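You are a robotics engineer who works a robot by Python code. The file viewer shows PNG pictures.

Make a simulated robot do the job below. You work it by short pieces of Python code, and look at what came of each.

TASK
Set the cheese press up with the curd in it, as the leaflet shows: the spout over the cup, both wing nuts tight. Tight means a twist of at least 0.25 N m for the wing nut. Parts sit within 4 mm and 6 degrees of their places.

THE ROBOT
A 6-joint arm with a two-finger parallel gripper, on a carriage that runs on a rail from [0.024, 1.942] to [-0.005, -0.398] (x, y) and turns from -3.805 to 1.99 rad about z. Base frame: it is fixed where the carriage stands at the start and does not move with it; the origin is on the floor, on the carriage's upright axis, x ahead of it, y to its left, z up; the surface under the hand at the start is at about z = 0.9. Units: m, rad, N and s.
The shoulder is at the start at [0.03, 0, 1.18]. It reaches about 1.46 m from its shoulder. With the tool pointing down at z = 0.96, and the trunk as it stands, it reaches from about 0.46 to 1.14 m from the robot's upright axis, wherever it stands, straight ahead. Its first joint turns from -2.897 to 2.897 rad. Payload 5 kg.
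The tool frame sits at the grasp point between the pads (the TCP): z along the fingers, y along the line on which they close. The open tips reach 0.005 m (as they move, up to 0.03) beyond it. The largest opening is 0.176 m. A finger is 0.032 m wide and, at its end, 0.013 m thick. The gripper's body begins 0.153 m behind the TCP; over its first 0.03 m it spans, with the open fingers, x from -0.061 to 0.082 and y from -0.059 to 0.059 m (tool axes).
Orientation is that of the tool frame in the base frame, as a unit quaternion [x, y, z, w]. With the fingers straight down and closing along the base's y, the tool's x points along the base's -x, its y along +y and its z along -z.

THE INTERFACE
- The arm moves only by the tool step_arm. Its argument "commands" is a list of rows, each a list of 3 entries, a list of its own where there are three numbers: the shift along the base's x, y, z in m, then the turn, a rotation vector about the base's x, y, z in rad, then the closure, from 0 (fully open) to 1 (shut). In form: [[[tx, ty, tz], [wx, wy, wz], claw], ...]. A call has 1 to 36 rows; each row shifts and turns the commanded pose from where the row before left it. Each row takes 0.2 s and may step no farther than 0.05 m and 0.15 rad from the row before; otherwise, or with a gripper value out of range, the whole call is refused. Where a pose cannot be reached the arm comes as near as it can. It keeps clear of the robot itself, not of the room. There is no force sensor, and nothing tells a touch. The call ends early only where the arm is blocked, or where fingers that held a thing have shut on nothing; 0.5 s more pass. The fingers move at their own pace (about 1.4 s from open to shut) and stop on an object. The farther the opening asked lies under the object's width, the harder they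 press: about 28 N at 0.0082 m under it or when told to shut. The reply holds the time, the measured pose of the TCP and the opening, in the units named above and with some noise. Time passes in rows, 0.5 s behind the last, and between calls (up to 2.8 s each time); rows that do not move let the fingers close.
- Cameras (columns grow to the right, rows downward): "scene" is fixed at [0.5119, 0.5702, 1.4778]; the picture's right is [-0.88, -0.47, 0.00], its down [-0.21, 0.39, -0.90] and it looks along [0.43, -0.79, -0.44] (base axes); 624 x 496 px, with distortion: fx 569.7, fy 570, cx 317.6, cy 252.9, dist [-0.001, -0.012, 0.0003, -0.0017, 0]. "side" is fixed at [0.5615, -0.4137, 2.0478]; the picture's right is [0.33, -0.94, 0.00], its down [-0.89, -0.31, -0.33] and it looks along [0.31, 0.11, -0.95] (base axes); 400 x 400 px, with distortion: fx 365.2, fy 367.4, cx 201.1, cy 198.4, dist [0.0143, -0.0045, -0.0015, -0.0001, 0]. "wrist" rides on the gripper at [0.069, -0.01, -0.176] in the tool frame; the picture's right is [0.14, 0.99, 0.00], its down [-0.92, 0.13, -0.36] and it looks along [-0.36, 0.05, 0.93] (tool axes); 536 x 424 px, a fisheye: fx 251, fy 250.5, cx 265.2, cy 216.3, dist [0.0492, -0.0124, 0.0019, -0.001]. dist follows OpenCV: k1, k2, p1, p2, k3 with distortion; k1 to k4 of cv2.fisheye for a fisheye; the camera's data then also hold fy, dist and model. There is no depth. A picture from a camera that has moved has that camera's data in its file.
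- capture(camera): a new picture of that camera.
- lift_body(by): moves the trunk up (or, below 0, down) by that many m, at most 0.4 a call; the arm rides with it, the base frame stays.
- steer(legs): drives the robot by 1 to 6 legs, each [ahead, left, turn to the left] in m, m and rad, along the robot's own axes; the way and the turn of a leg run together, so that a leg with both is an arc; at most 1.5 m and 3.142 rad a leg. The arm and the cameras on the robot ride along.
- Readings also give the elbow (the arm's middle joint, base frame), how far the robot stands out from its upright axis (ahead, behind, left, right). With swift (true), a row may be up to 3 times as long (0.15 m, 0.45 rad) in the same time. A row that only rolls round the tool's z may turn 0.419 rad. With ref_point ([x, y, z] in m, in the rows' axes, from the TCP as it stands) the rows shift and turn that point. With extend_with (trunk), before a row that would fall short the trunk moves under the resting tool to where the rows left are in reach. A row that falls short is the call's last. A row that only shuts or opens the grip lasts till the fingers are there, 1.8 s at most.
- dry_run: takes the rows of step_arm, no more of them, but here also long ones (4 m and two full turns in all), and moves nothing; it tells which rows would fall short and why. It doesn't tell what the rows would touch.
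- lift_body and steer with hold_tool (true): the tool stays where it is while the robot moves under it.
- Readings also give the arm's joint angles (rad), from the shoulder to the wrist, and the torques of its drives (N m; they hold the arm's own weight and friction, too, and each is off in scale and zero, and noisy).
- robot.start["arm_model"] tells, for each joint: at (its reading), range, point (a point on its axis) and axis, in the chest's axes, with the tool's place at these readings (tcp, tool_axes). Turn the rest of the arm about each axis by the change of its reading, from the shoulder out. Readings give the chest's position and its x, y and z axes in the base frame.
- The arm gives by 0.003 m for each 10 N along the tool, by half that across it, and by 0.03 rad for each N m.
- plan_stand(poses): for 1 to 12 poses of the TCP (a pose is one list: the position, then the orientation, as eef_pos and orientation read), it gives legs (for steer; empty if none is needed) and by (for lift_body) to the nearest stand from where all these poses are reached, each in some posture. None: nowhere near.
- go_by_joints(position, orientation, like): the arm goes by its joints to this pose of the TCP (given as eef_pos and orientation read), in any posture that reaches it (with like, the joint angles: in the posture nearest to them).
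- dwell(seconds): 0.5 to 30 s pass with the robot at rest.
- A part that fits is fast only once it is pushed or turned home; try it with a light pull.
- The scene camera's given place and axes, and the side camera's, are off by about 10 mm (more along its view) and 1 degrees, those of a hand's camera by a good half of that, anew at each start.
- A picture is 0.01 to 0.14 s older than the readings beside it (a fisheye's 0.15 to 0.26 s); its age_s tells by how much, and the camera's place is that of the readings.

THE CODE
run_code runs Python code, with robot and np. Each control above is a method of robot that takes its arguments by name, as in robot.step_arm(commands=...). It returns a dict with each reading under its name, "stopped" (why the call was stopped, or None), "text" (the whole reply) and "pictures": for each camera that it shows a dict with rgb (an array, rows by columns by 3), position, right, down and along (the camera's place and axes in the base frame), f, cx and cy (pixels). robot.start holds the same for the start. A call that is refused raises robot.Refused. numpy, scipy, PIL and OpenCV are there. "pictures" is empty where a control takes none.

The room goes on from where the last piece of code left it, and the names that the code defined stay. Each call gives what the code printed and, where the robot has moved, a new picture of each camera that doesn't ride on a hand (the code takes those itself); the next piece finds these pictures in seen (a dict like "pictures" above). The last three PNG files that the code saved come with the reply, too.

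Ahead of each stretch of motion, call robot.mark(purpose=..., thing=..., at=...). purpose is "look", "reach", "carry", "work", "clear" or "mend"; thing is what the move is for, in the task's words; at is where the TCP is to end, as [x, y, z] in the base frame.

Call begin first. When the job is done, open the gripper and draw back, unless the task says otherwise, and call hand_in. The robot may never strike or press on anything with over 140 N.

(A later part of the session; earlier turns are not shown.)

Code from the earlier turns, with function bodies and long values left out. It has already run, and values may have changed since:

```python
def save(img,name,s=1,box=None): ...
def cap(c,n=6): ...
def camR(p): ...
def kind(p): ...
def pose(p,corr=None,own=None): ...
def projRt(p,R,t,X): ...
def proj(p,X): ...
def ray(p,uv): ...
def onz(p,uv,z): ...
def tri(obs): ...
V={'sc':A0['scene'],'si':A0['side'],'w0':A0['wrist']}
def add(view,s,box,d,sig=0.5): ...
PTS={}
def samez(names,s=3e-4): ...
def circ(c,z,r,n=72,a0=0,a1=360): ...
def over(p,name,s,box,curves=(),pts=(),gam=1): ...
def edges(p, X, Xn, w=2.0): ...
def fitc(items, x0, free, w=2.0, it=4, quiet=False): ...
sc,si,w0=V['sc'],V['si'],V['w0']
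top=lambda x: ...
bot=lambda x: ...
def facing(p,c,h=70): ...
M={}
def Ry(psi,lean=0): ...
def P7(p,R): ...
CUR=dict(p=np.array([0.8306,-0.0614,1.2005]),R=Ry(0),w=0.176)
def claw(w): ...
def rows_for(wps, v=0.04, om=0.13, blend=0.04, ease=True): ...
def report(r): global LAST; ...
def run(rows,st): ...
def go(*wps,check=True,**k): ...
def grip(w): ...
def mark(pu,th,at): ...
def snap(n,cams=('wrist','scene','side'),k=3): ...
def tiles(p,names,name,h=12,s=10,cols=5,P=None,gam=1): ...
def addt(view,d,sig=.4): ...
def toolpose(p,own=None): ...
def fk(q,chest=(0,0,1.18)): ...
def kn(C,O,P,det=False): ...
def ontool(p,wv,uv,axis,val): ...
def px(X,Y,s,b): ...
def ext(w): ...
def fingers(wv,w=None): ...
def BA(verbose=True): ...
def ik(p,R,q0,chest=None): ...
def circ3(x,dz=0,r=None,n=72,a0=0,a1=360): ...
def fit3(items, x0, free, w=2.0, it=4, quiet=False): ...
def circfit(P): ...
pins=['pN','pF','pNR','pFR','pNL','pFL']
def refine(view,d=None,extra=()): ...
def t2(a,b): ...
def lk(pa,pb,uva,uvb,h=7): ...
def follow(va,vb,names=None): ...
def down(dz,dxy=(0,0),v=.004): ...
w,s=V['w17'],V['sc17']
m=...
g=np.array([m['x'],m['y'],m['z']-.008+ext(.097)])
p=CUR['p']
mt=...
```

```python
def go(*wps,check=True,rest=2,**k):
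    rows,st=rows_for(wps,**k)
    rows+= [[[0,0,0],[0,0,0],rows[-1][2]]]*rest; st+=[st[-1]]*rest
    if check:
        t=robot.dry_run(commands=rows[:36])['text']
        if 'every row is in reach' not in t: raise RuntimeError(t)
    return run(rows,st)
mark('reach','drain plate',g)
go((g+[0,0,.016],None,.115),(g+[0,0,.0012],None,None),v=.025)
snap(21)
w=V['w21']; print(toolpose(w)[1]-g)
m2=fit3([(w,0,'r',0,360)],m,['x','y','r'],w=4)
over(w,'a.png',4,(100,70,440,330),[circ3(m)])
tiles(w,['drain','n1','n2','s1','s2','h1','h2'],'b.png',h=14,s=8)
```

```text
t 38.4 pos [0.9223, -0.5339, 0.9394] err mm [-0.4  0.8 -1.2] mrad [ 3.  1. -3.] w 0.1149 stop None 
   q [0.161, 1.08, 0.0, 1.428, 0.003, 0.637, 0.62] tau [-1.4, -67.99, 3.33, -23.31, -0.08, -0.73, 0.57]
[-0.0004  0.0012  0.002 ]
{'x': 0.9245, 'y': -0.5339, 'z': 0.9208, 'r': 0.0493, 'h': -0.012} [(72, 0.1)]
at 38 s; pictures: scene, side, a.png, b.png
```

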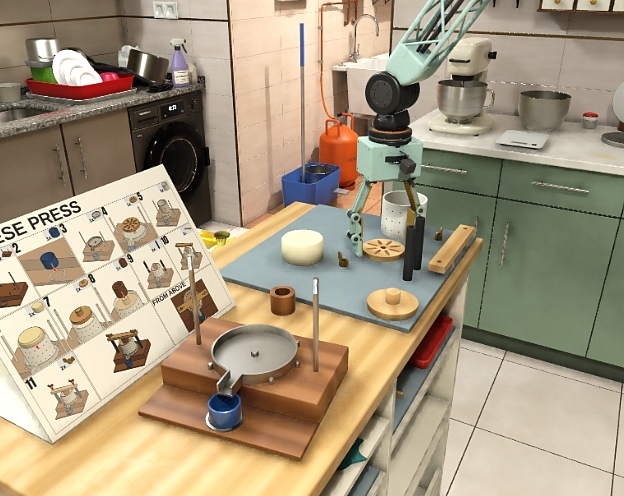

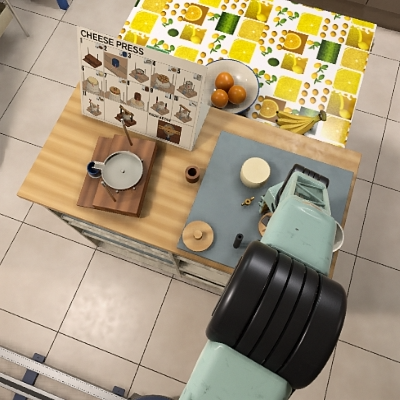

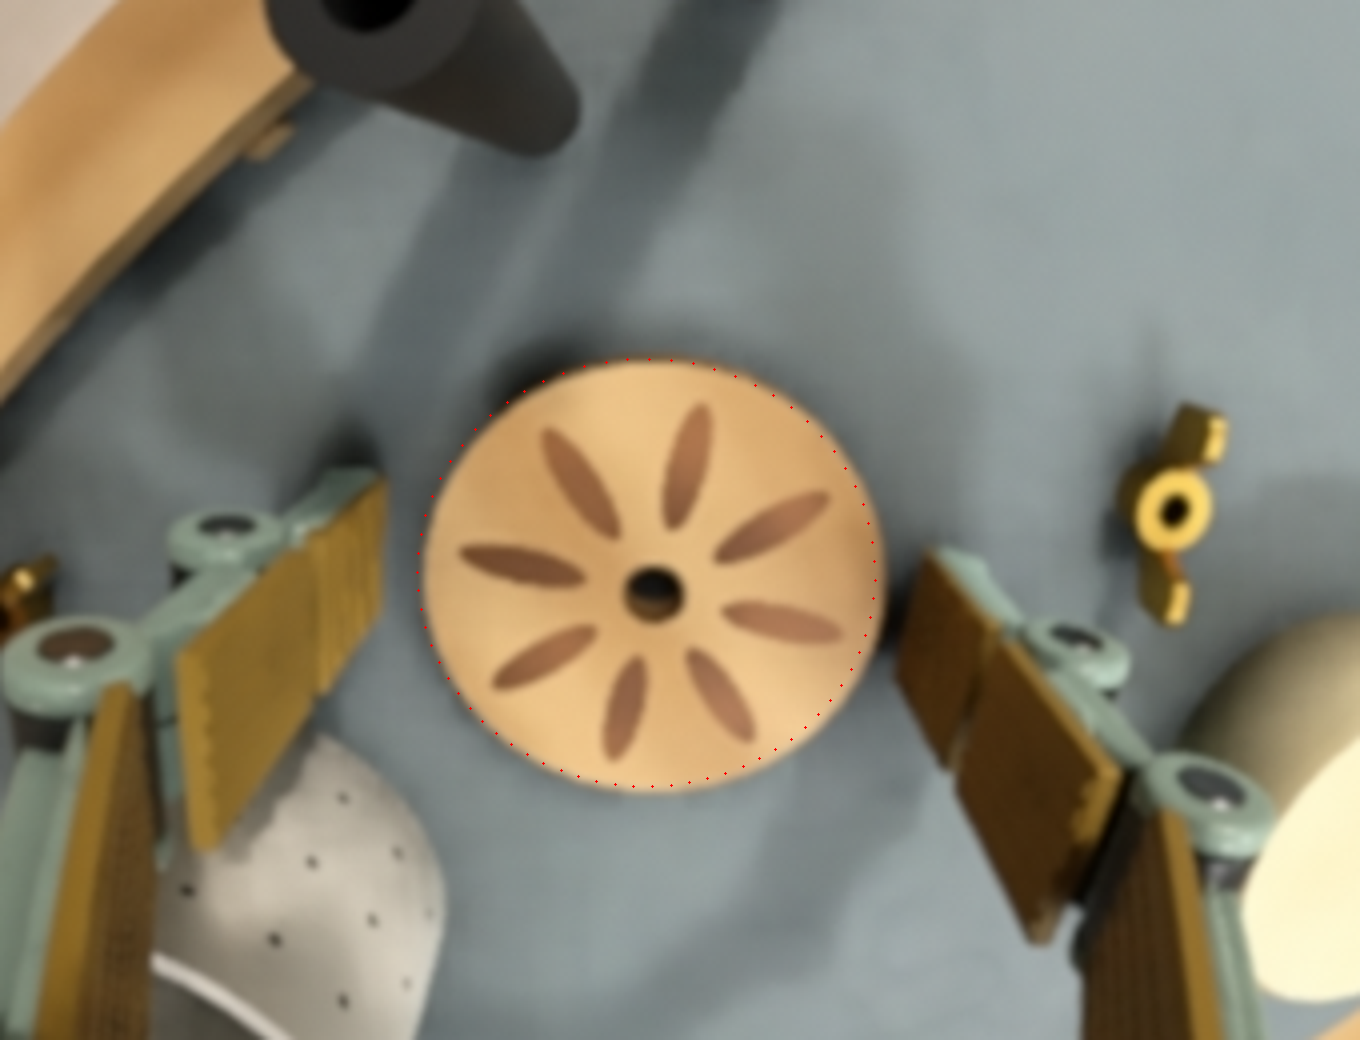

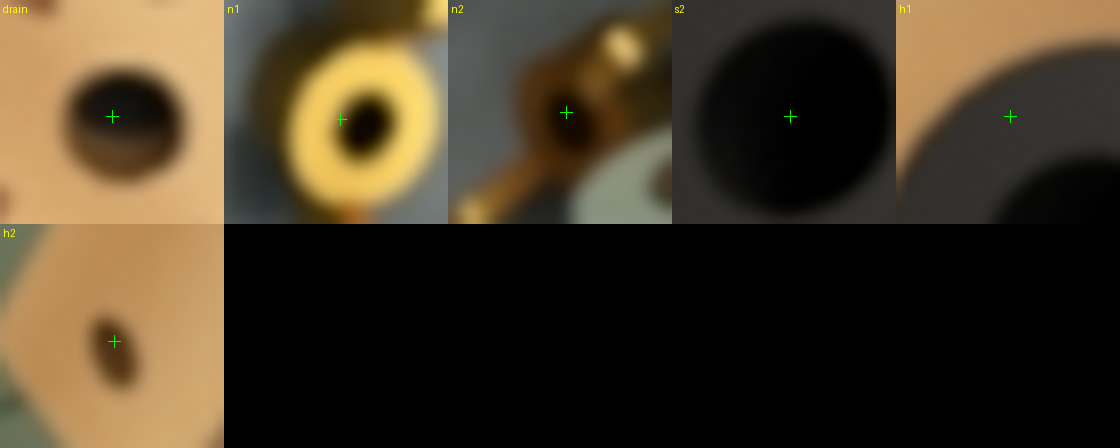

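```python
addt('w20',dict(drain=(133,125),n1=(364,124),n2=(577,130),s1=(802,122),s2=(1032,120),h1=(133,349),h2=(355,351),block=(575,341),mat2=(820,358)))
addt('w21',dict(drain=(125,126),n1=(364,125),n2=(572,123),s2=(795,118),h2=(115,352)))
BA(['ring','Nt','Ft','drain','mould','curd','knob','block','s1','s2','h1','h2','n1','n2','mat1'])
go((CUR['p']+[.0015,-.0005,-.0005],None,.104),rest=0,check=False)
grip(.088)
snap(22)
mt=fit3([(V['sc20'],0,'r',120,430),(V['si20'],0,'r',120,430)],mt,['x','y','z','r','rx','ry'],w=1.2)
tp=tri([(V['w17'],px(613,652,6,(160,110))),(V['sc20'],px(598,370,8,(180,305))),(V['si20'],px(511,488,12,(80,130)))]); print('tray pin',tp)
w=V['w22']; m2=fit3([(w,0,'r',0,360)],m2,['x','y','r'],w=3)
R,t=toolpose(w); hold=(np.array([m2['x'],m2['y'],m2['z']])-t)@R; print(hold)
```

```text
rms 0.23277787505389524 [('sc', 'Ft', array([-0.3, -1. ])), ('w20', 'mat2', array([-1.6, -1. ])), ('w4', 'pFR', array([0.1, 1.3]))]
{'scene': array([ 0.0014,  0.0008, -0.0057,  0.0042,  0.0085,  0.0018]), 'side': array([ 0.0011, -0.0076,  0.0089,  0.0005,  0.0024,  0.0033]), 'wrist': array([ 0.0028, -0.0065, -0.0028, -0.0038,  0.0034, -0.0038])}
w0 [ 0.0006 -0.0002  0.      0.0006 -0.0008  0.0017] tool-meas [ 0.0011 -0.0003  0.0001] tool-cmd [ 0.0007 -0.0001  0.0004]
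w1 [-0.0007  0.0002  0.0005  0.0001 -0.0004 -0.0001] tool-meas [0.0008 0.0009 0.0016] tool-cmd [ 0.0015 -0.0008 -0.0001]
w14 [-0.0007 -0.0006 -0.0003 -0.0009  0.0001 -0.0006] tool-meas [ 0.0018 -0.0012  0.0014] tool-cmd [-0.0009  0.0013 -0.0022]
w15 [-0.0003  0.0002  0.0012  0.      0.0003  0.0003] tool-meas [ 0.0005 -0.0009  0.0012] tool-cmd [-0.0015  0.0008 -0.0004]
w16 [-0.0005  0.0001  0.0002 -0.0001  0.0001 -0.0001] tool-meas [ 0.0015 -0.0008  0.0023] tool-cmd [-0.0003 -0.0007  0.0048]
w17 [ 0.0006  0.     -0.0004  0.0003 -0.0006 -0.0007] tool-meas [ 0.0003 -0.0009  0.0011] tool-cmd [ 0.0013 -0.0011 -0.0003]
w20 [-0.0002 -0.0003 -0.0007 -0.0007  0.0045 -0.0011] tool-meas [ 0.0004  0.0021 -0.0002] tool-cmd [-0.0012 -0.0017  0.0008]
w21 [-0.0001  0.0001 -0.0007 -0.0003  0.0002 -0.    ] tool-meas [-0.0002  0.0005  0.0014] tool-cmd [-0.0006  0.0013  0.0001]
w4 [ 0.0007  0.0001  0.0001 -0.001  -0.0003  0.0009] tool-meas [0.0015 0.0002 0.    ] tool-cmd [ 0.0034  0.     -0.002 ]
w8 [ 0.0001  0.0001 -0.0003  0.0006 -0.      0.0003] tool-meas [ 0.0018 -0.0005 -0.0002] tool-cmd [ 0.0014 -0.0011 -0.0029]
w9 [ 0.0004  0.0002  0.0005  0.0007 -0.0008  0.0001] tool-meas [0.0005 0.0001 0.0012] tool-cmd [ 0.0008 -0.0001 -0.0008]
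ring [0.9174 0.0804 0.9118]
Nt [ 0.8323 -0.0346  1.1046]
Ft [ 1.0305 -0.0071  1.1048]
drain [ 0.9232 -0.533   0.9232]
mould [ 0.9272 -0.6744  0.9944]
curd [ 1.0746 -0.4255  0.9577]
knob [ 0.8172 -0.3151  0.9461]
block [ 1.0077 -0.2296  0.937 ]
s1 [ 0.8307 -0.4382  1.0283]
s2 [ 0.8301 -0.4928  1.0283]
h1 [ 0.7826 -0.4975  0.9362]
h2 [ 0.7798 -0.6972  0.9362]
n1 [ 0.975  -0.431   0.9236]
n2 [ 0.8331 -0.6631  0.9235]
mat1 [ 0.764  -0.2635  0.9074]
t 39.4 pos [0.9241, -0.5337, 0.9397] err mm [-0.1  1.5 -0.4] mrad [ 3.  1. -3.] w 0.1041 stop None 
   q [0.161, 1.084, 0.0, 1.419, 0.003, 0.642, 0.618] tau [-1.37, -67.28, 2.53, -21.83, -0.12, -0.34, 0.5]
t 40.6 pos [0.9241, -0.5335, 0.9399] err mm [-0.1  1.7 -0.2] mrad [ 3.  1. -3.] w 0.0963 stop None 
   q [0.161, 1.084, 0.0, 1.419, 0.002, 0.642, 0.62] tau [-0.7, -67.2, 1.67, -23.07, -0.14, -0.51, 0.18]
{'x': 0.9306, 'y': -0.0203, 'z': 0.9646, 'r': 0.0653, 'rx': -0.0092, 'ry': 0.017} [(60, 0.13), (62, 0.29)]
tray pin [ 0.9311 -0.0202  0.9595]
{'x': 0.9248, 'y': -0.5315, 'z': 0.9208, 'r': 0.049, 'h': -0.012} [(72, 0.13)]
[ 0.0004 -0.      0.0189]
at 41 s; pictures: scene, side
```

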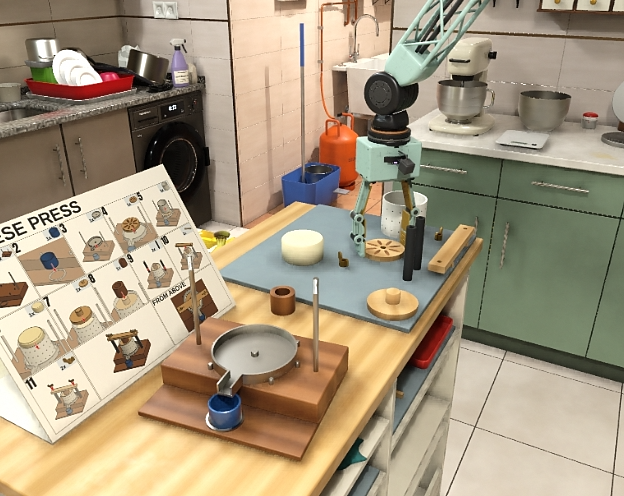

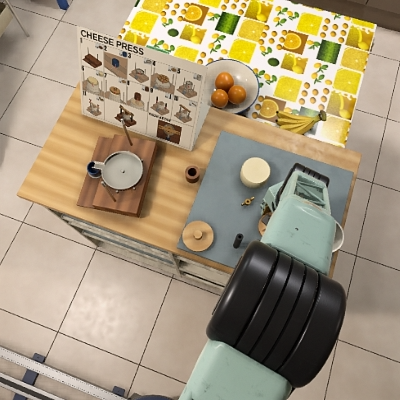

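```python
C1=np.array([.9311,-.0205])
mark('carry','drain plate',[*C1,.982])
p=CUR['p']
go((p+[.004,0,.10],None,None),([.95,-.40,1.075],None,None),([.948,-.14,1.045],None,None),([*C1,1.035],None,None),([*C1,1.004],None,None),([*C1,.996],None,None),blend=.03,rest=4)
snap(23)
w,s=V['w23'],V['sc23']
print(toolpose(w)[1])
tiles(w,['pNL','pFL','pN','pNR','Nb','Fb','lNL','lFL','cNL','cFL','cNR','Nt'],'a.png')
save(w['rgb'],'b.png',4,(100,70,440,330))
save(s['rgb'],'c.png',9,(180,305,330,405))
```

```text
t 45.1 pos [0.9309, -0.021, 0.9957] err mm [-0.2 -0.5 -0.3] mrad [ 0.  0. -0.] w 0.0963 stop None 
   q [-0.386, 1.1, 0.0, 1.215, 0.002, 0.826, 1.169] tau [-1.25, -69.65, 3.59, -25.98, 0.02, -0.48, 0.46]
[ 0.9319 -0.0203  0.9959]
at 45 s; pictures: scene, side, a.png, b.png, c.png
```

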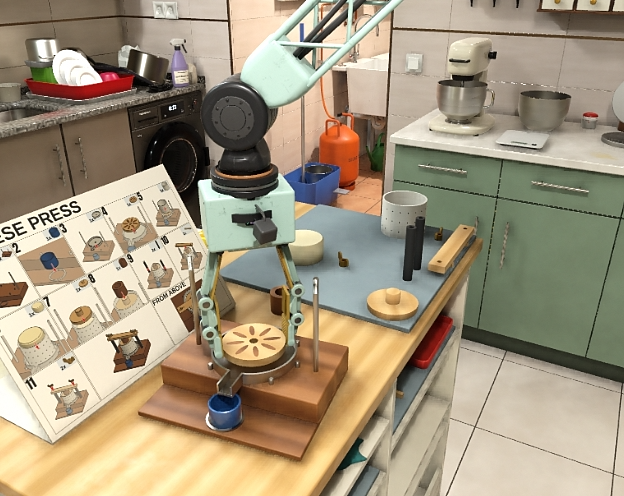

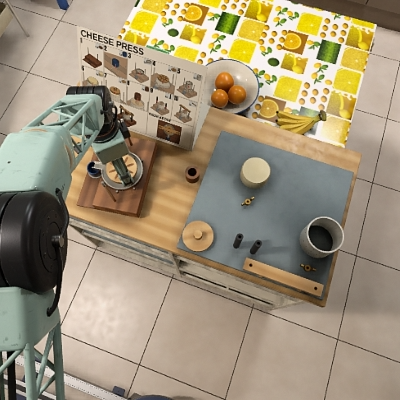

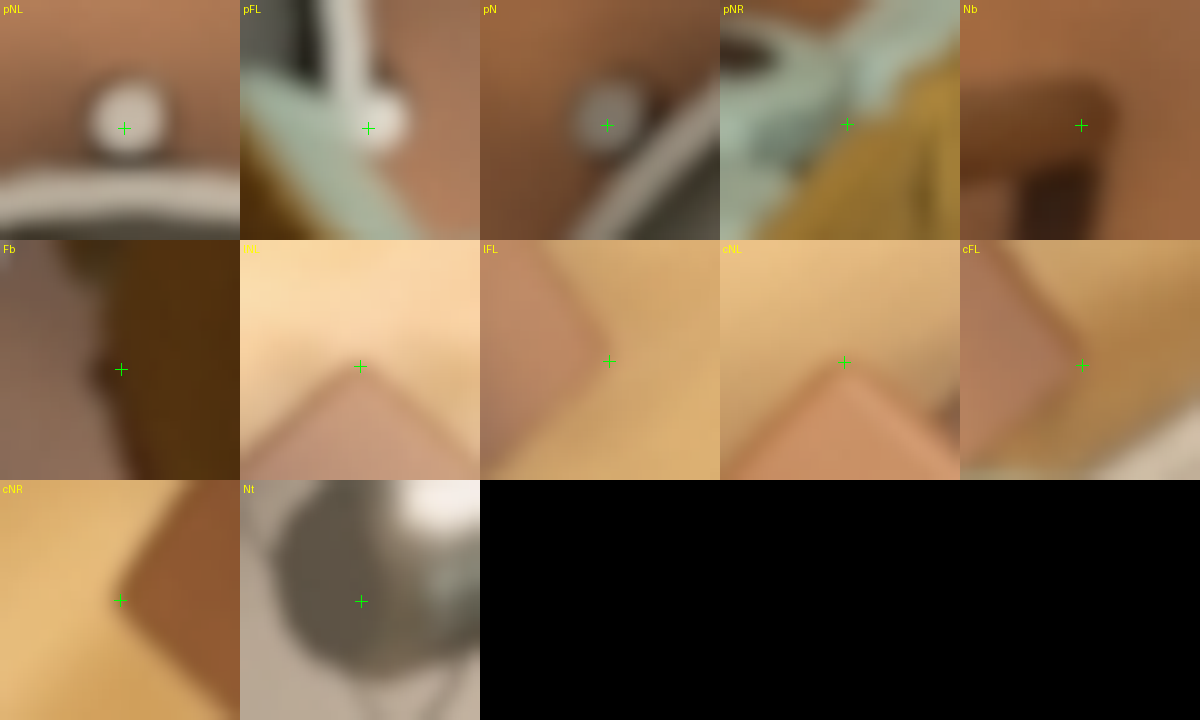

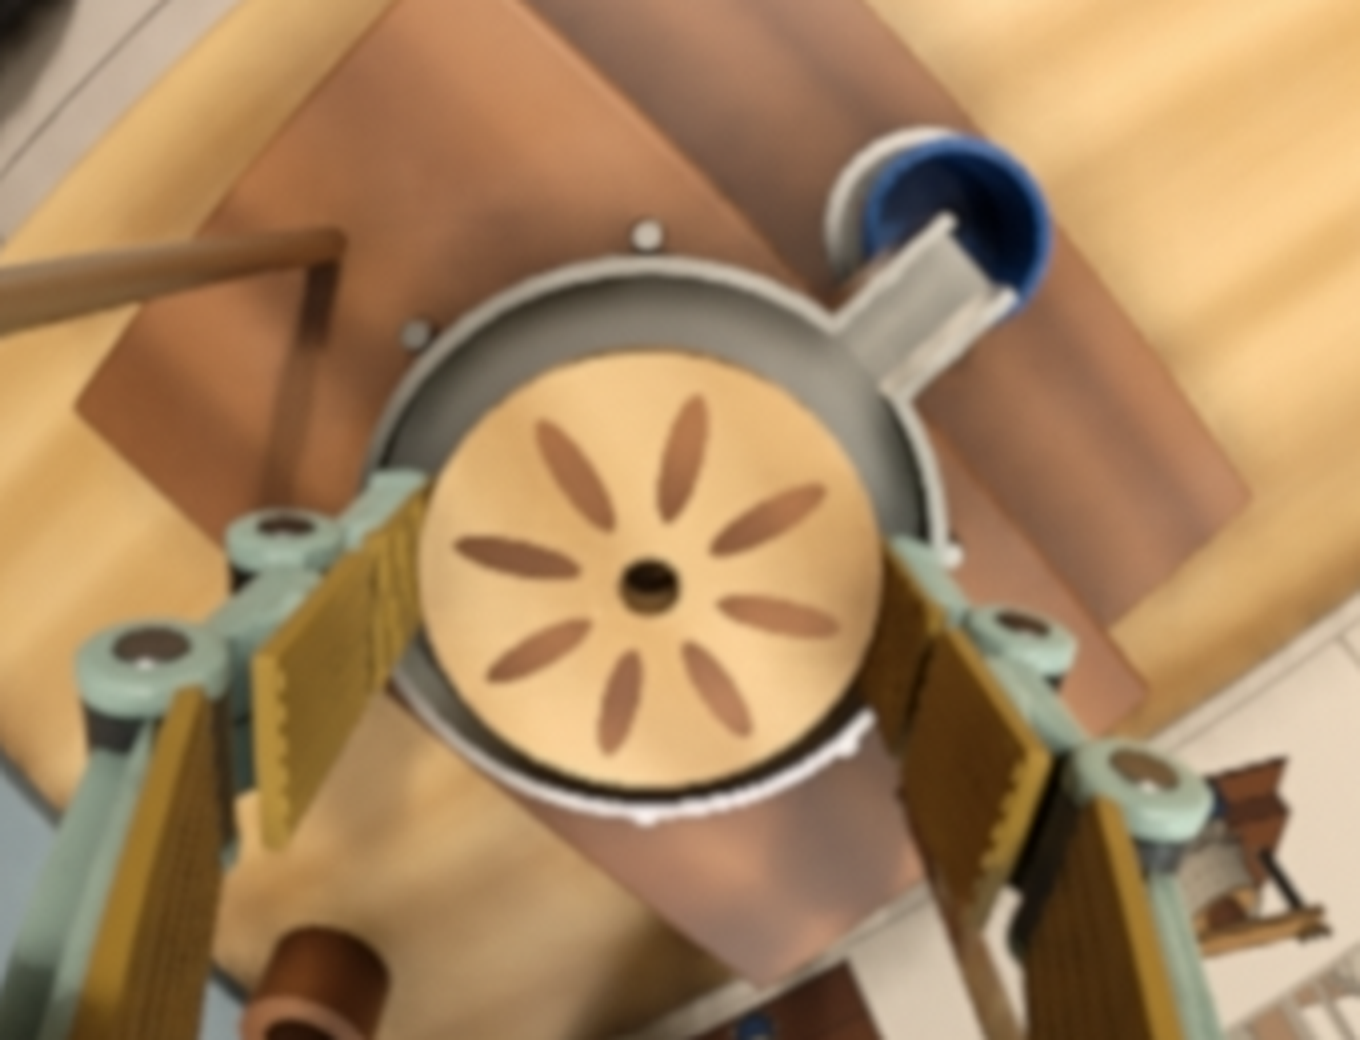

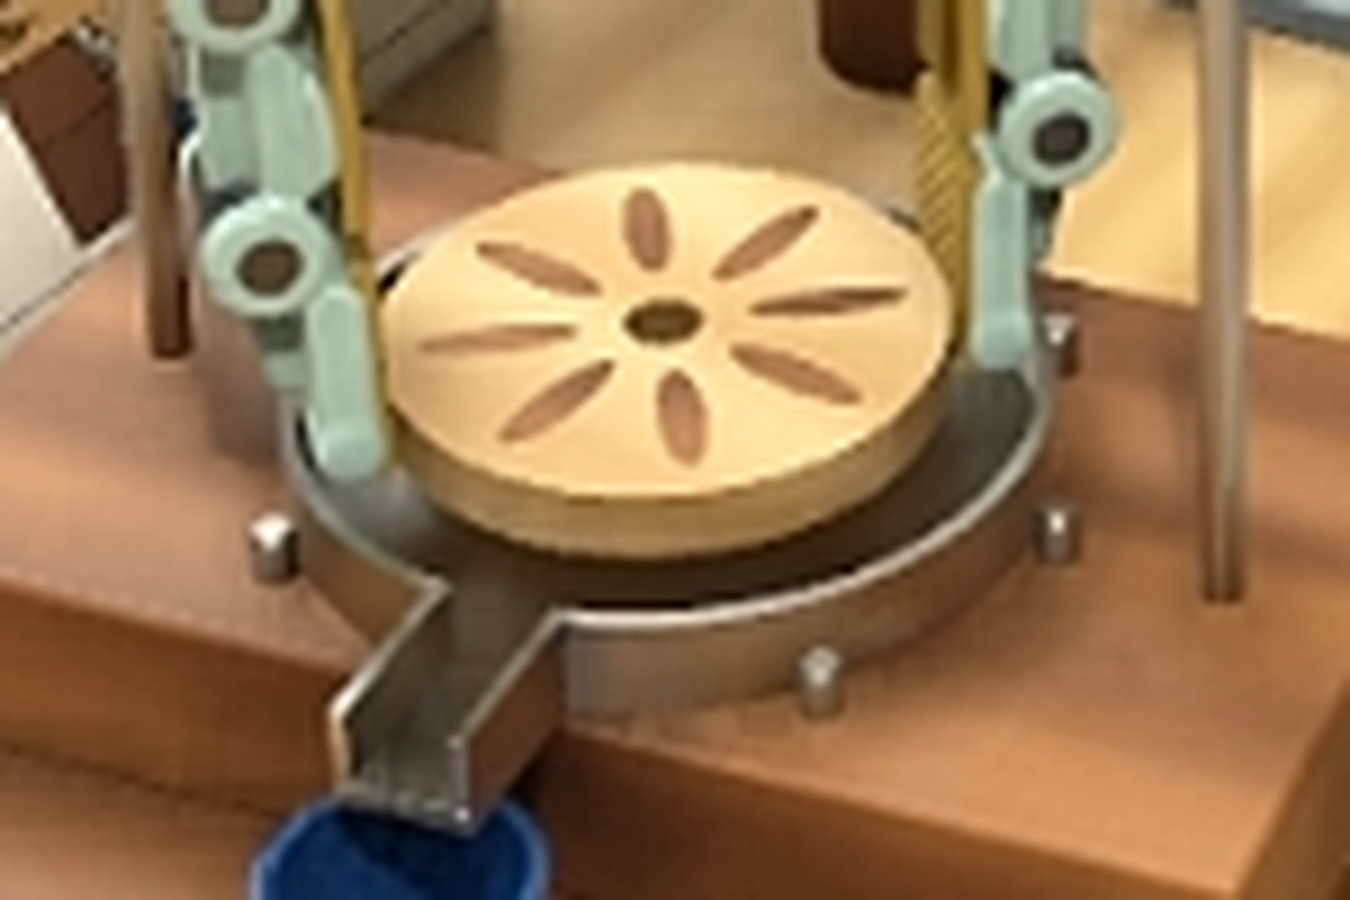

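```python
refine('w23',dict(pNL=(128,119),pFL=(372,120),pN=(608,117),Nb=(1084,114),lNL=(361,358),lFL=(614,354),cNL=(846,354),cFL=(1090,357),cNR=(113,595),Nt=(366,585)))
c=t2((650,587),(664,321))
md=fit3([(w,0,'r',60,210),(w,0,'r',240,390),(s,0,'r',60,205),(s,0,'r',250,385)],dict(x=c[0],y=c[1],z=c[2],r=.0487),['x','y','z','r','rx','ry'],w=1.5)
mt=fit3([(w,0,'r',115,215),(w,0,'r',55,85),(w,0,'r',265,315),(V['sc20'],0,'r',120,430),(V['si20'],0,'r',120,430)],dict(mt,rx=0,ry=0),['x','y','z','r'],w=1.2)
mi=fit3([(w,0,'r',115,215),(w,0,'r',55,85),(w,0,'r',280,360)],dict(mt,r=.063),['x','y','r'],w=1.2)
over(w,'a.png',6,(160,110,370,300),[circ3(md),circ3(mt),circ3(mi)])
```

```text
w23 own [ 0.0002 -0.0007 -0.0001 -0.0001 -0.0012 -0.0008] res [-0.  -0.   0.   0.   0.2  0.1 -0.1  0.3  0.1  0.1 -0.1 -0.   0.1 -0.  -0.3  0.1  0.8 -0.1 -0.3 -0.1] tool [ 0.9323 -0.021   0.9959] -cmd [ 0.0012 -0.0005 -0.0001]
[ 0.9318 -0.0203  0.9779] [0.2084 0.0961] [0.125 0.013]
{'x': 0.9321, 'y': -0.0208, 'z': 0.9775, 'r': 0.0491, 'rx': 0.0031, 'ry': -0.002} [(30, 0.1), (30, 0.1), (29, 0.1), (26, 0.2)]
{'x': 0.9308, 'y': -0.0197, 'z': 0.9657, 'r': 0.0659, 'rx': 0.0, 'ry': 0.0} [(19, 0.11), (7, 0.1), (2, 1.02), (50, 0.11), (62, 0.11)]
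{'x': 0.9309, 'y': -0.0203, 'z': 0.9657, 'r': 0.0627, 'rx': 0.0, 'ry': 0.0} [(20, 0.11), (7, 0.09), (16, 0.1)]
at 45 s; pictures: a.png
```

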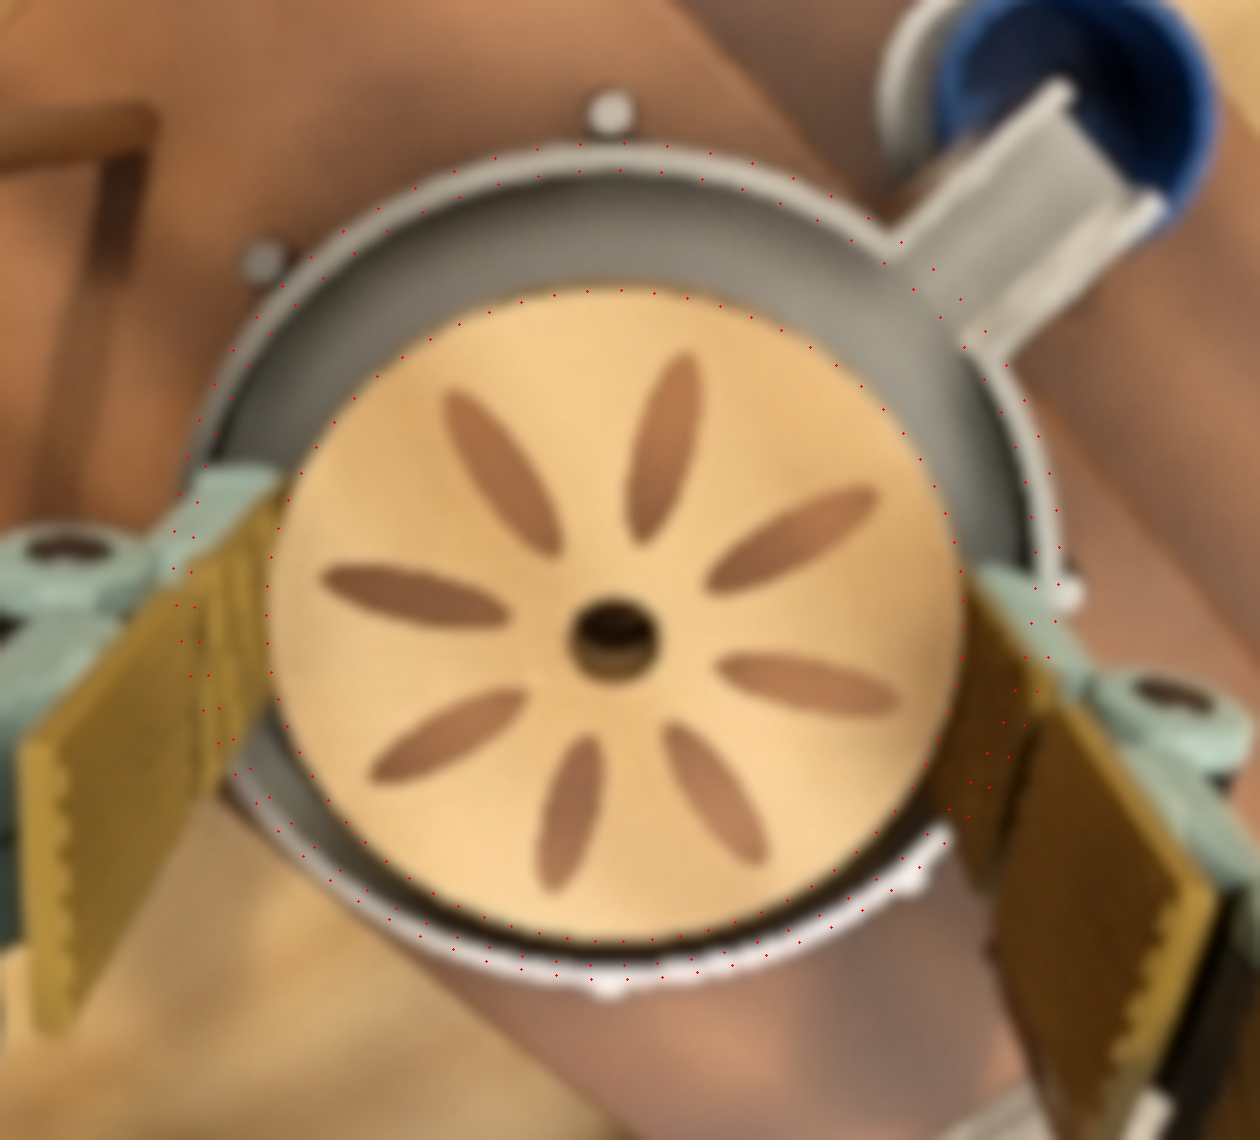

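```python
CT=np.array([.9309,-.0201])
go((CUR['p']+[-.0011,.0006,-.003],None,None),check=False,rest=2)
snap(24); w,s=V['w24'],V['sc24']
follow('w23','w24',['pNL','pN','Nb','lNL','lFL','cNL','cFL','cNR'])
md=fit3([(w,0,'r',60,210),(w,0,'r',240,390),(s,0,'r',60,205),(s,0,'r',250,385)],dict(md,x=CT[0],y=CT[1],z=md['z']-.003),['x','y','z','r','rx','ry'],w=1.5)
```

```text
t 45.8 pos [0.9308, -0.0196, 0.9924] err mm [ 0.8  0.3 -0.6] mrad [ 0.  0. -0.] w 0.0963 stop None 
   q [-0.387, 1.101, 0.0, 1.218, 0.0, 0.82, 1.169] tau [1.31, -68.78, 4.19, -26.63, -0.05, -0.38, 0.21]
w24 own [ 0.0014 -0.0013 -0.0006 -0.0002 -0.0008  0.0016] res [-0.   0.2  0.  -0.2 -0.2  0.2 -0.2  0.1 -0.1 -0.6 -0.1 -0.1  0.3  0.5  0.8 -0. ] tool [ 0.9313 -0.0207  0.9933] -cmd [ 0.0013 -0.0008  0.0003]
{'x': 0.9314, 'y': -0.0207, 'z': 0.9742, 'r': 0.0492, 'rx': 0.006, 'ry': -0.0026} [(30, 0.11), (30, 0.09), (29, 0.11), (26, 0.2)]
at 46 s; pictures: scene, side
```

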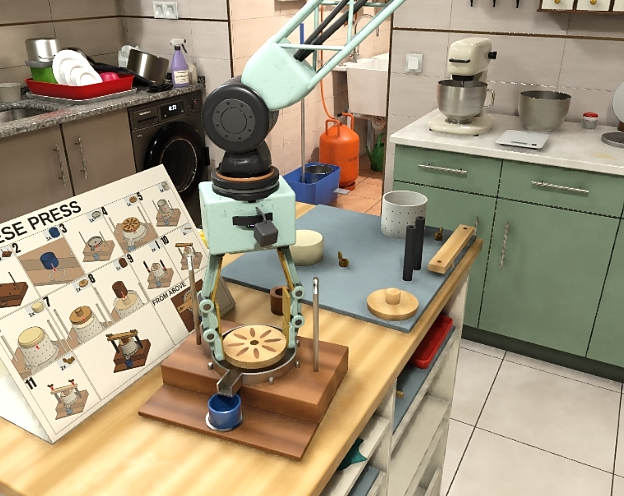

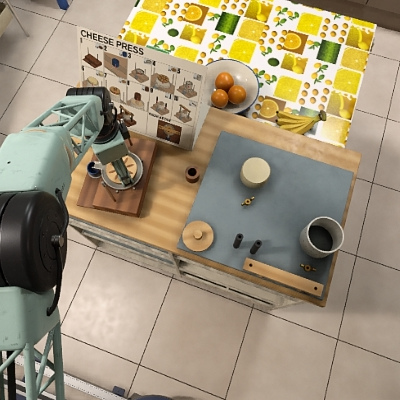

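```python
go((CUR['p']+[-.0004,.0004,-.0003],None,None),check=False,rest=0)
mark('clear','drain plate',CUR['p']+[0,0,.05])
grip(.103)
snap(25); w,s=V['w25'],V['sc25']
follow('w23','w25',['pNL','pN','Nb','lNL','lFL','cNL','cFL','cNR'])
md=fit3([(w,0,'r',60,210),(w,0,'r',240,390),(s,0,'r',60,205),(s,0,'r',250,385)],dict(md,x=CT[0],y=CT[1],z=.9618,rx=0,ry=0),['x','y','z','r','rx','ry'],w=2)
over(w,'a.png',6,(160,110,370,300),[circ3(md)]); over(s,'b.png',9,(180,305,330,405),[circ3(md)])
```

```text
t 46.4 pos [0.9306, -0.0188, 0.9921] err mm [ 1.   0.7 -0.6] mrad [ 0.  0. -0.] w 0.0963 stop None 
   q [-0.389, 1.101, 0.0, 1.22, 0.0, 0.819, 1.171] tau [-3.21, -71.76, 3.94, -24.05, 0.24, -0.16, 0.39]
t 47.1 pos [0.9294, -0.0195, 0.9936] err mm [-0.2  0.   0.9] mrad [ 1.  2. -0.] w 0.1026 stop None 
   q [-0.389, 1.101, 0.0, 1.215, -0.002, 0.827, 1.173] tau [-2.44, -66.08, 1.77, -25.51, 0.01, -1.13, 0.25]
w25 own [ 0.0006 -0.0007  0.0001  0.0001 -0.0007  0.0001] res [ 0.  -0.  -0.  -0.3 -0.1  0.4 -0.1 -0.1 -0.  -0.1 -0.1 -0.1 -0.   0.6  0.6 -0. ] tool [ 0.9303 -0.0203  0.994 ] -cmd [ 0.0007 -0.0008  0.0013]
{'x': 0.9321, 'y': -0.0209, 'z': 0.9631, 'r': 0.049, 'rx': 0.0065, 'ry': 0.002} [(30, 0.09), (30, 0.1), (29, 0.12), (27, 0.1)]
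at 47 s; pictures: scene, side, a.png, b.png
```

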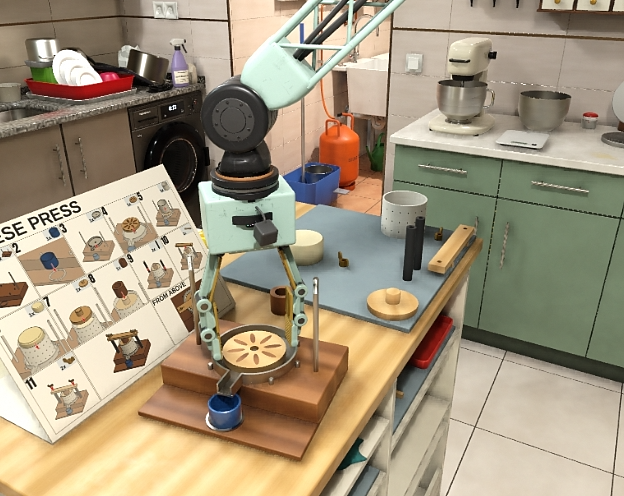

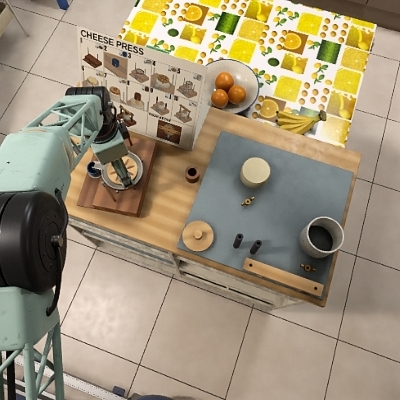

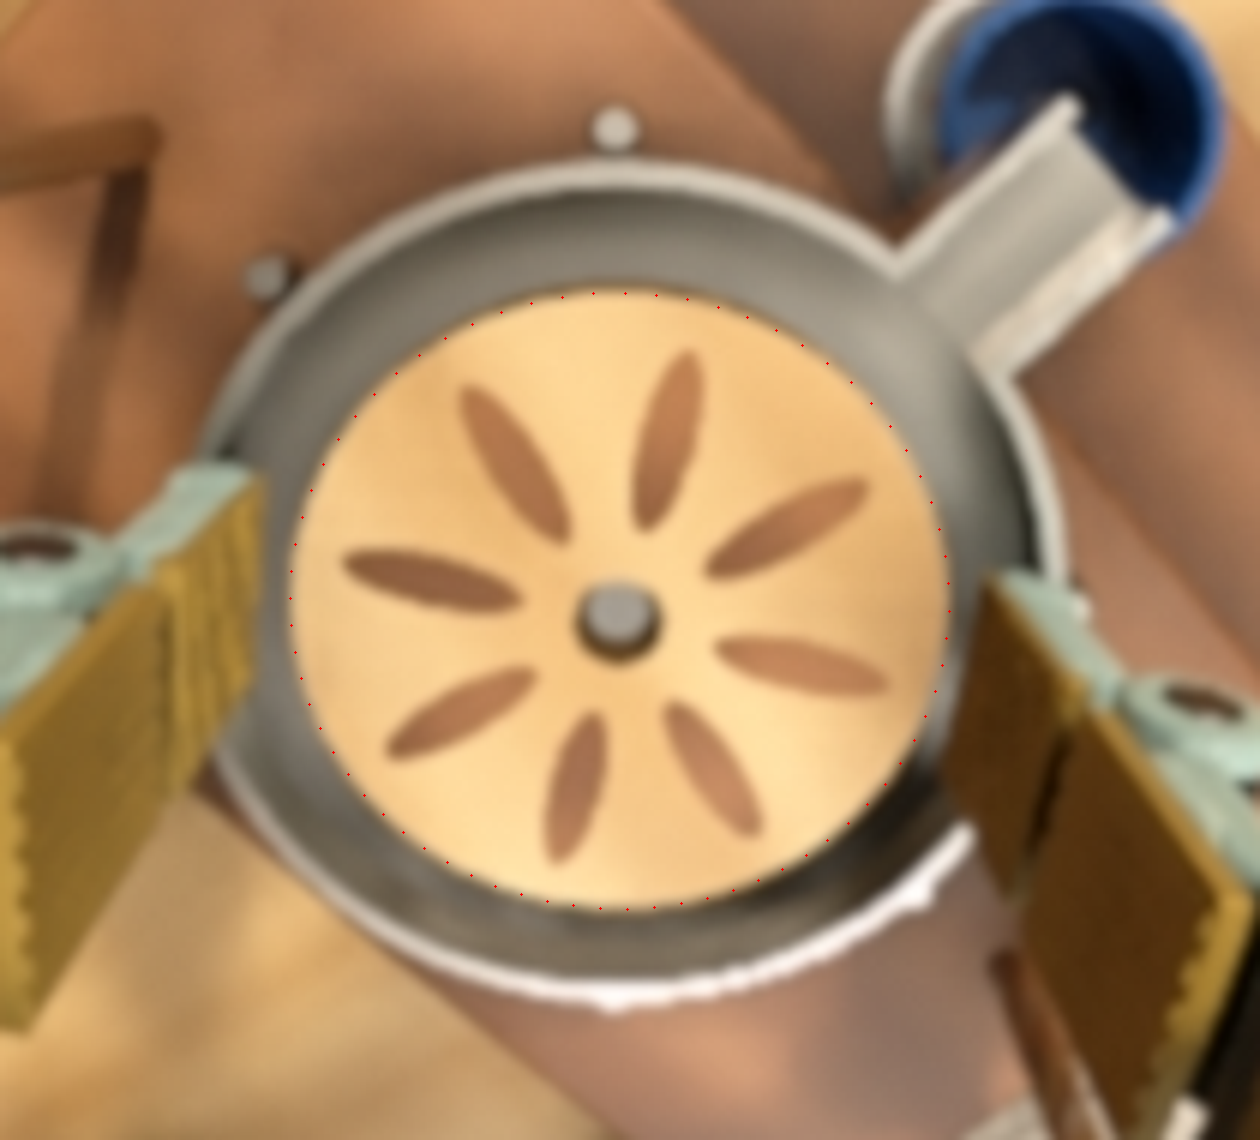

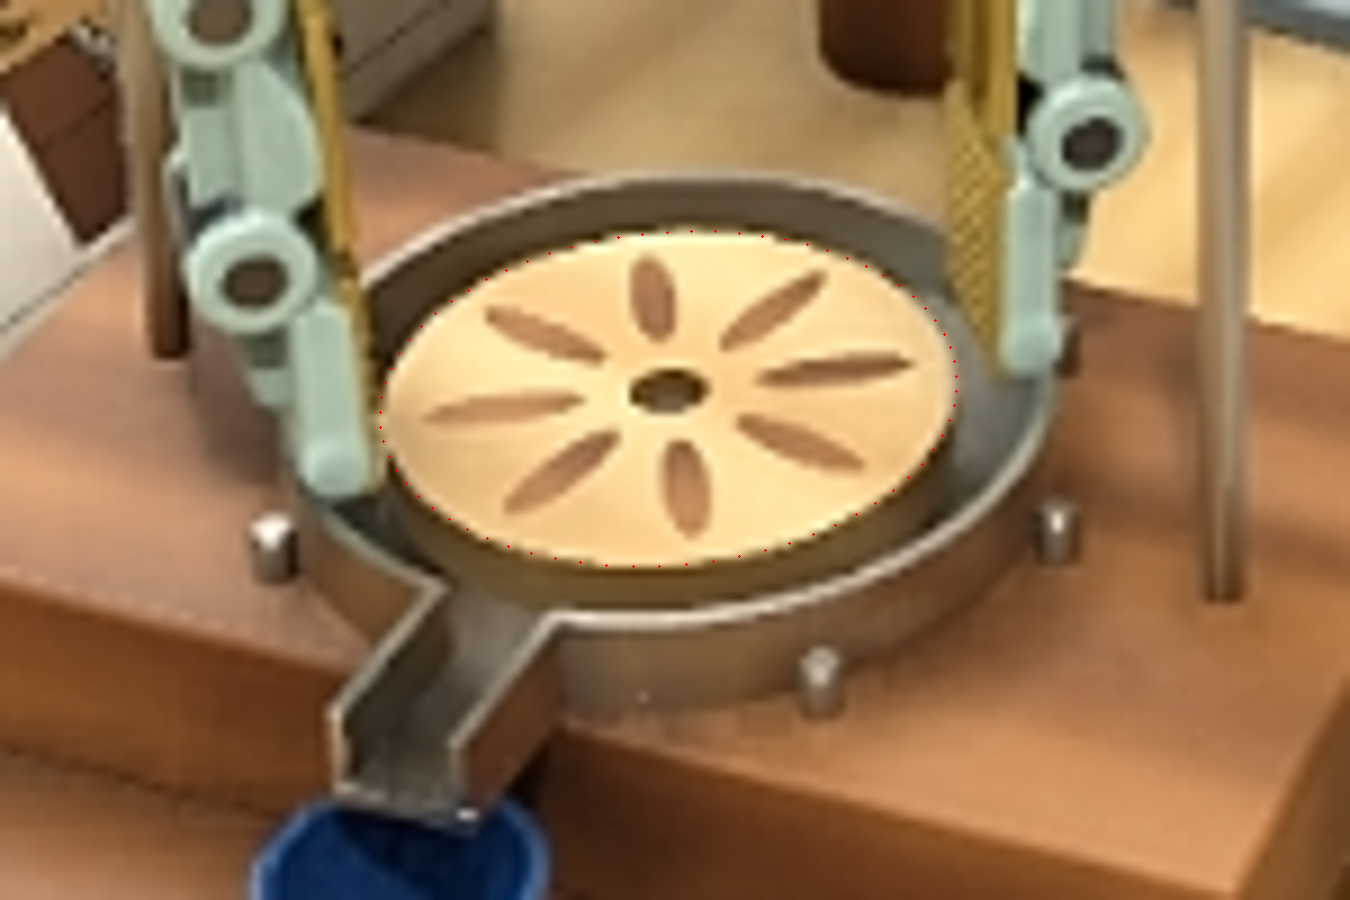

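```python
MD=md
mm=fit3([(sc,0,'r',0,360),(si,0,'r',0,360),(V['w9'],0,'r',180,360),(V['w10'],0,'r',-50,40)],dict(x=.928,y=-.676,z=.9944,r=.054),['x','y','z','r'],w=1.0)
g=np.array([mm['x'],mm['y'],.990])
mark('reach','mould',g)
p=CUR['p']
go((p+[0,0,.05],None,None),([.948,-.14,1.06],None,None),([.95,-.42,1.09],None,.12),([g[0],g[1],1.075],None,.135),([g[0],g[1],1.03],None,None),blend=.04,rest=3)
snap(26); w=V['w26']
over(w,'a.png',4,(100,70,440,330),[circ3(mm),circ3(mm,-.086)])
```

```text
{'x': 0.9278, 'y': -0.6738, 'z': 0.995, 'r': 0.0545} [(64, 0.11), (63, 0.1), (36, 0.6), (18, 0.09)]
t 51.9 pos [0.9312, -0.6727, 1.0285] err mm [ 3.4  1.1 -1.5] mrad [ 3.  1. -0.] w 0.1346 stop None 
   q [0.304, 1.028, 0.0, 1.307, 0.0, 0.806, 0.478] tau [-1.87, -68.46, 2.97, -27.35, -0.3, -0.27, 0.17]
at 52 s; pictures: scene, side, a.png
```

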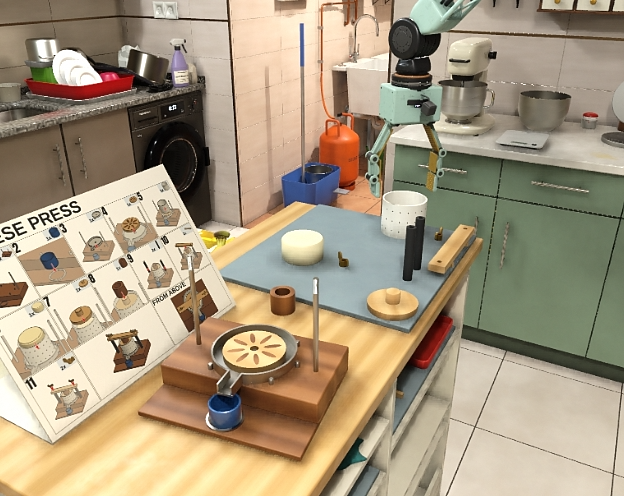

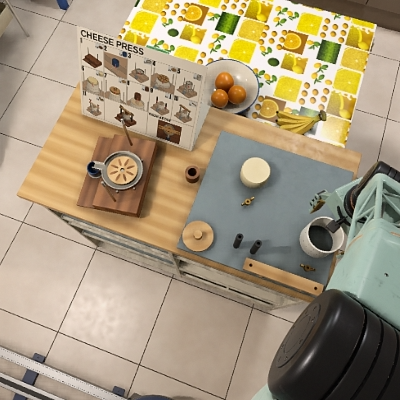

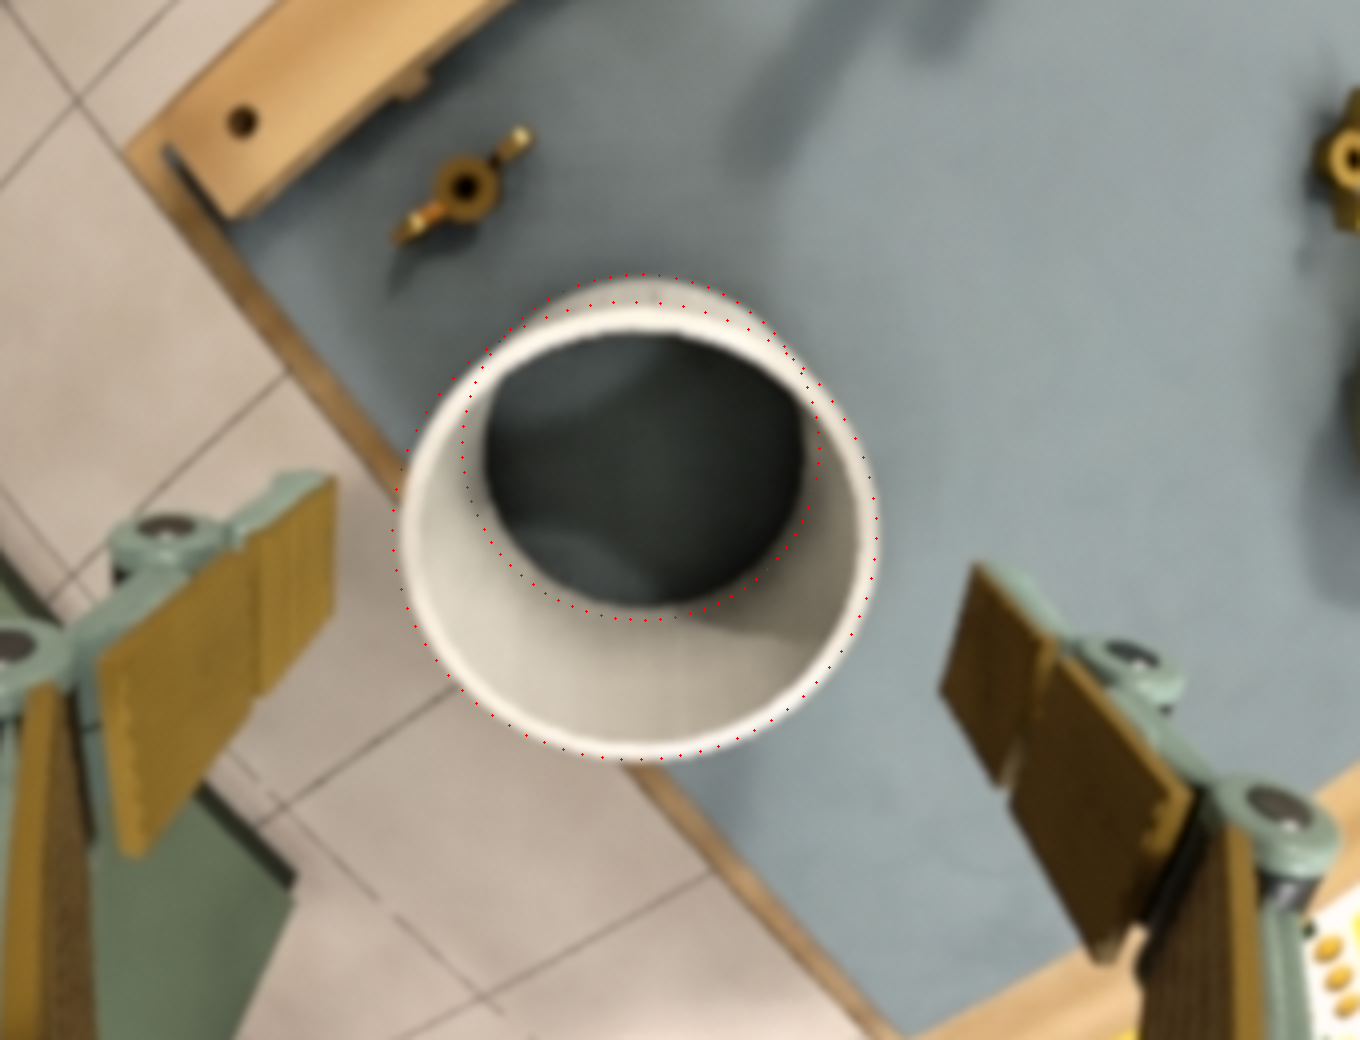

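```python
m2=fit3([(w,0,'r',0,360),(w,0,'ri',0,360),(w,'h','ri',220,400)],dict(mm,ri=.05,h=-.086),['x','y','r','ri','h'],w=1.5)
g=np.array([m2['x'],m2['y'],.991])
mark('reach','mould',g)
go((g+[-.001,0,.01],None,.13),(g+[-.0005,0,0],None,.122),v=.02,rest=1)
snap(27)
grip(.100)
snap(28); w=V['w28']
m3=fit3([(w,0,'r',60,210),(w,0,'r',240,390),(w,0,'ri',0,360),(w,'h','ri',220,400)],m2,['x','y','r','ri','h'],w=2)
R,t=toolpose(w); hold=(np.array([m3['x'],m3['y'],m3['z']])-t)@R; print(hold)
over(w,'a.png',4,(100,70,440,330),[circ3(m3),circ3(m3,0,'ri'),circ3(m3,'h','ri')])
```

```text
{'x': 0.9291, 'y': -0.6733, 'z': 0.995, 'r': 0.054, 'ri': 0.0493, 'h': -0.0853} [(70, 0.1), (72, 0.1), (36, 0.1)]
t 52.8 pos [0.9299, -0.672, 0.9899] err mm [ 1.3  1.3 -1.1] mrad [-0.  4. -3.] w 0.1216 stop None 
   q [0.304, 1.07, 0.0, 1.302, 0.0, 0.771, 0.478] tau [-1.77, -69.55, 2.99, -25.37, 0.1, -0.13, 0.43]
t 53.8 pos [0.9293, -0.6729, 0.9915] err mm [0.7 0.4 0.5] mrad [-3.  3. -3.] w 0.1068 stop None 
   q [0.304, 1.068, 0.0, 1.307, 0.0, 0.768, 0.478] tau [-1.8, -64.81, 2.27, -23.27, -0.06, -0.43, 0.4]
{'x': 0.9301, 'y': -0.6704, 'z': 0.995, 'r': 0.0543, 'ri': 0.0497, 'h': -0.0855} [(27, 0.1), (30, 0.1), (68, 0.1), (36, 0.11)]
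[ 0.0014 -0.     -0.0033]
at 54 s; pictures: scene, side, a.png
```

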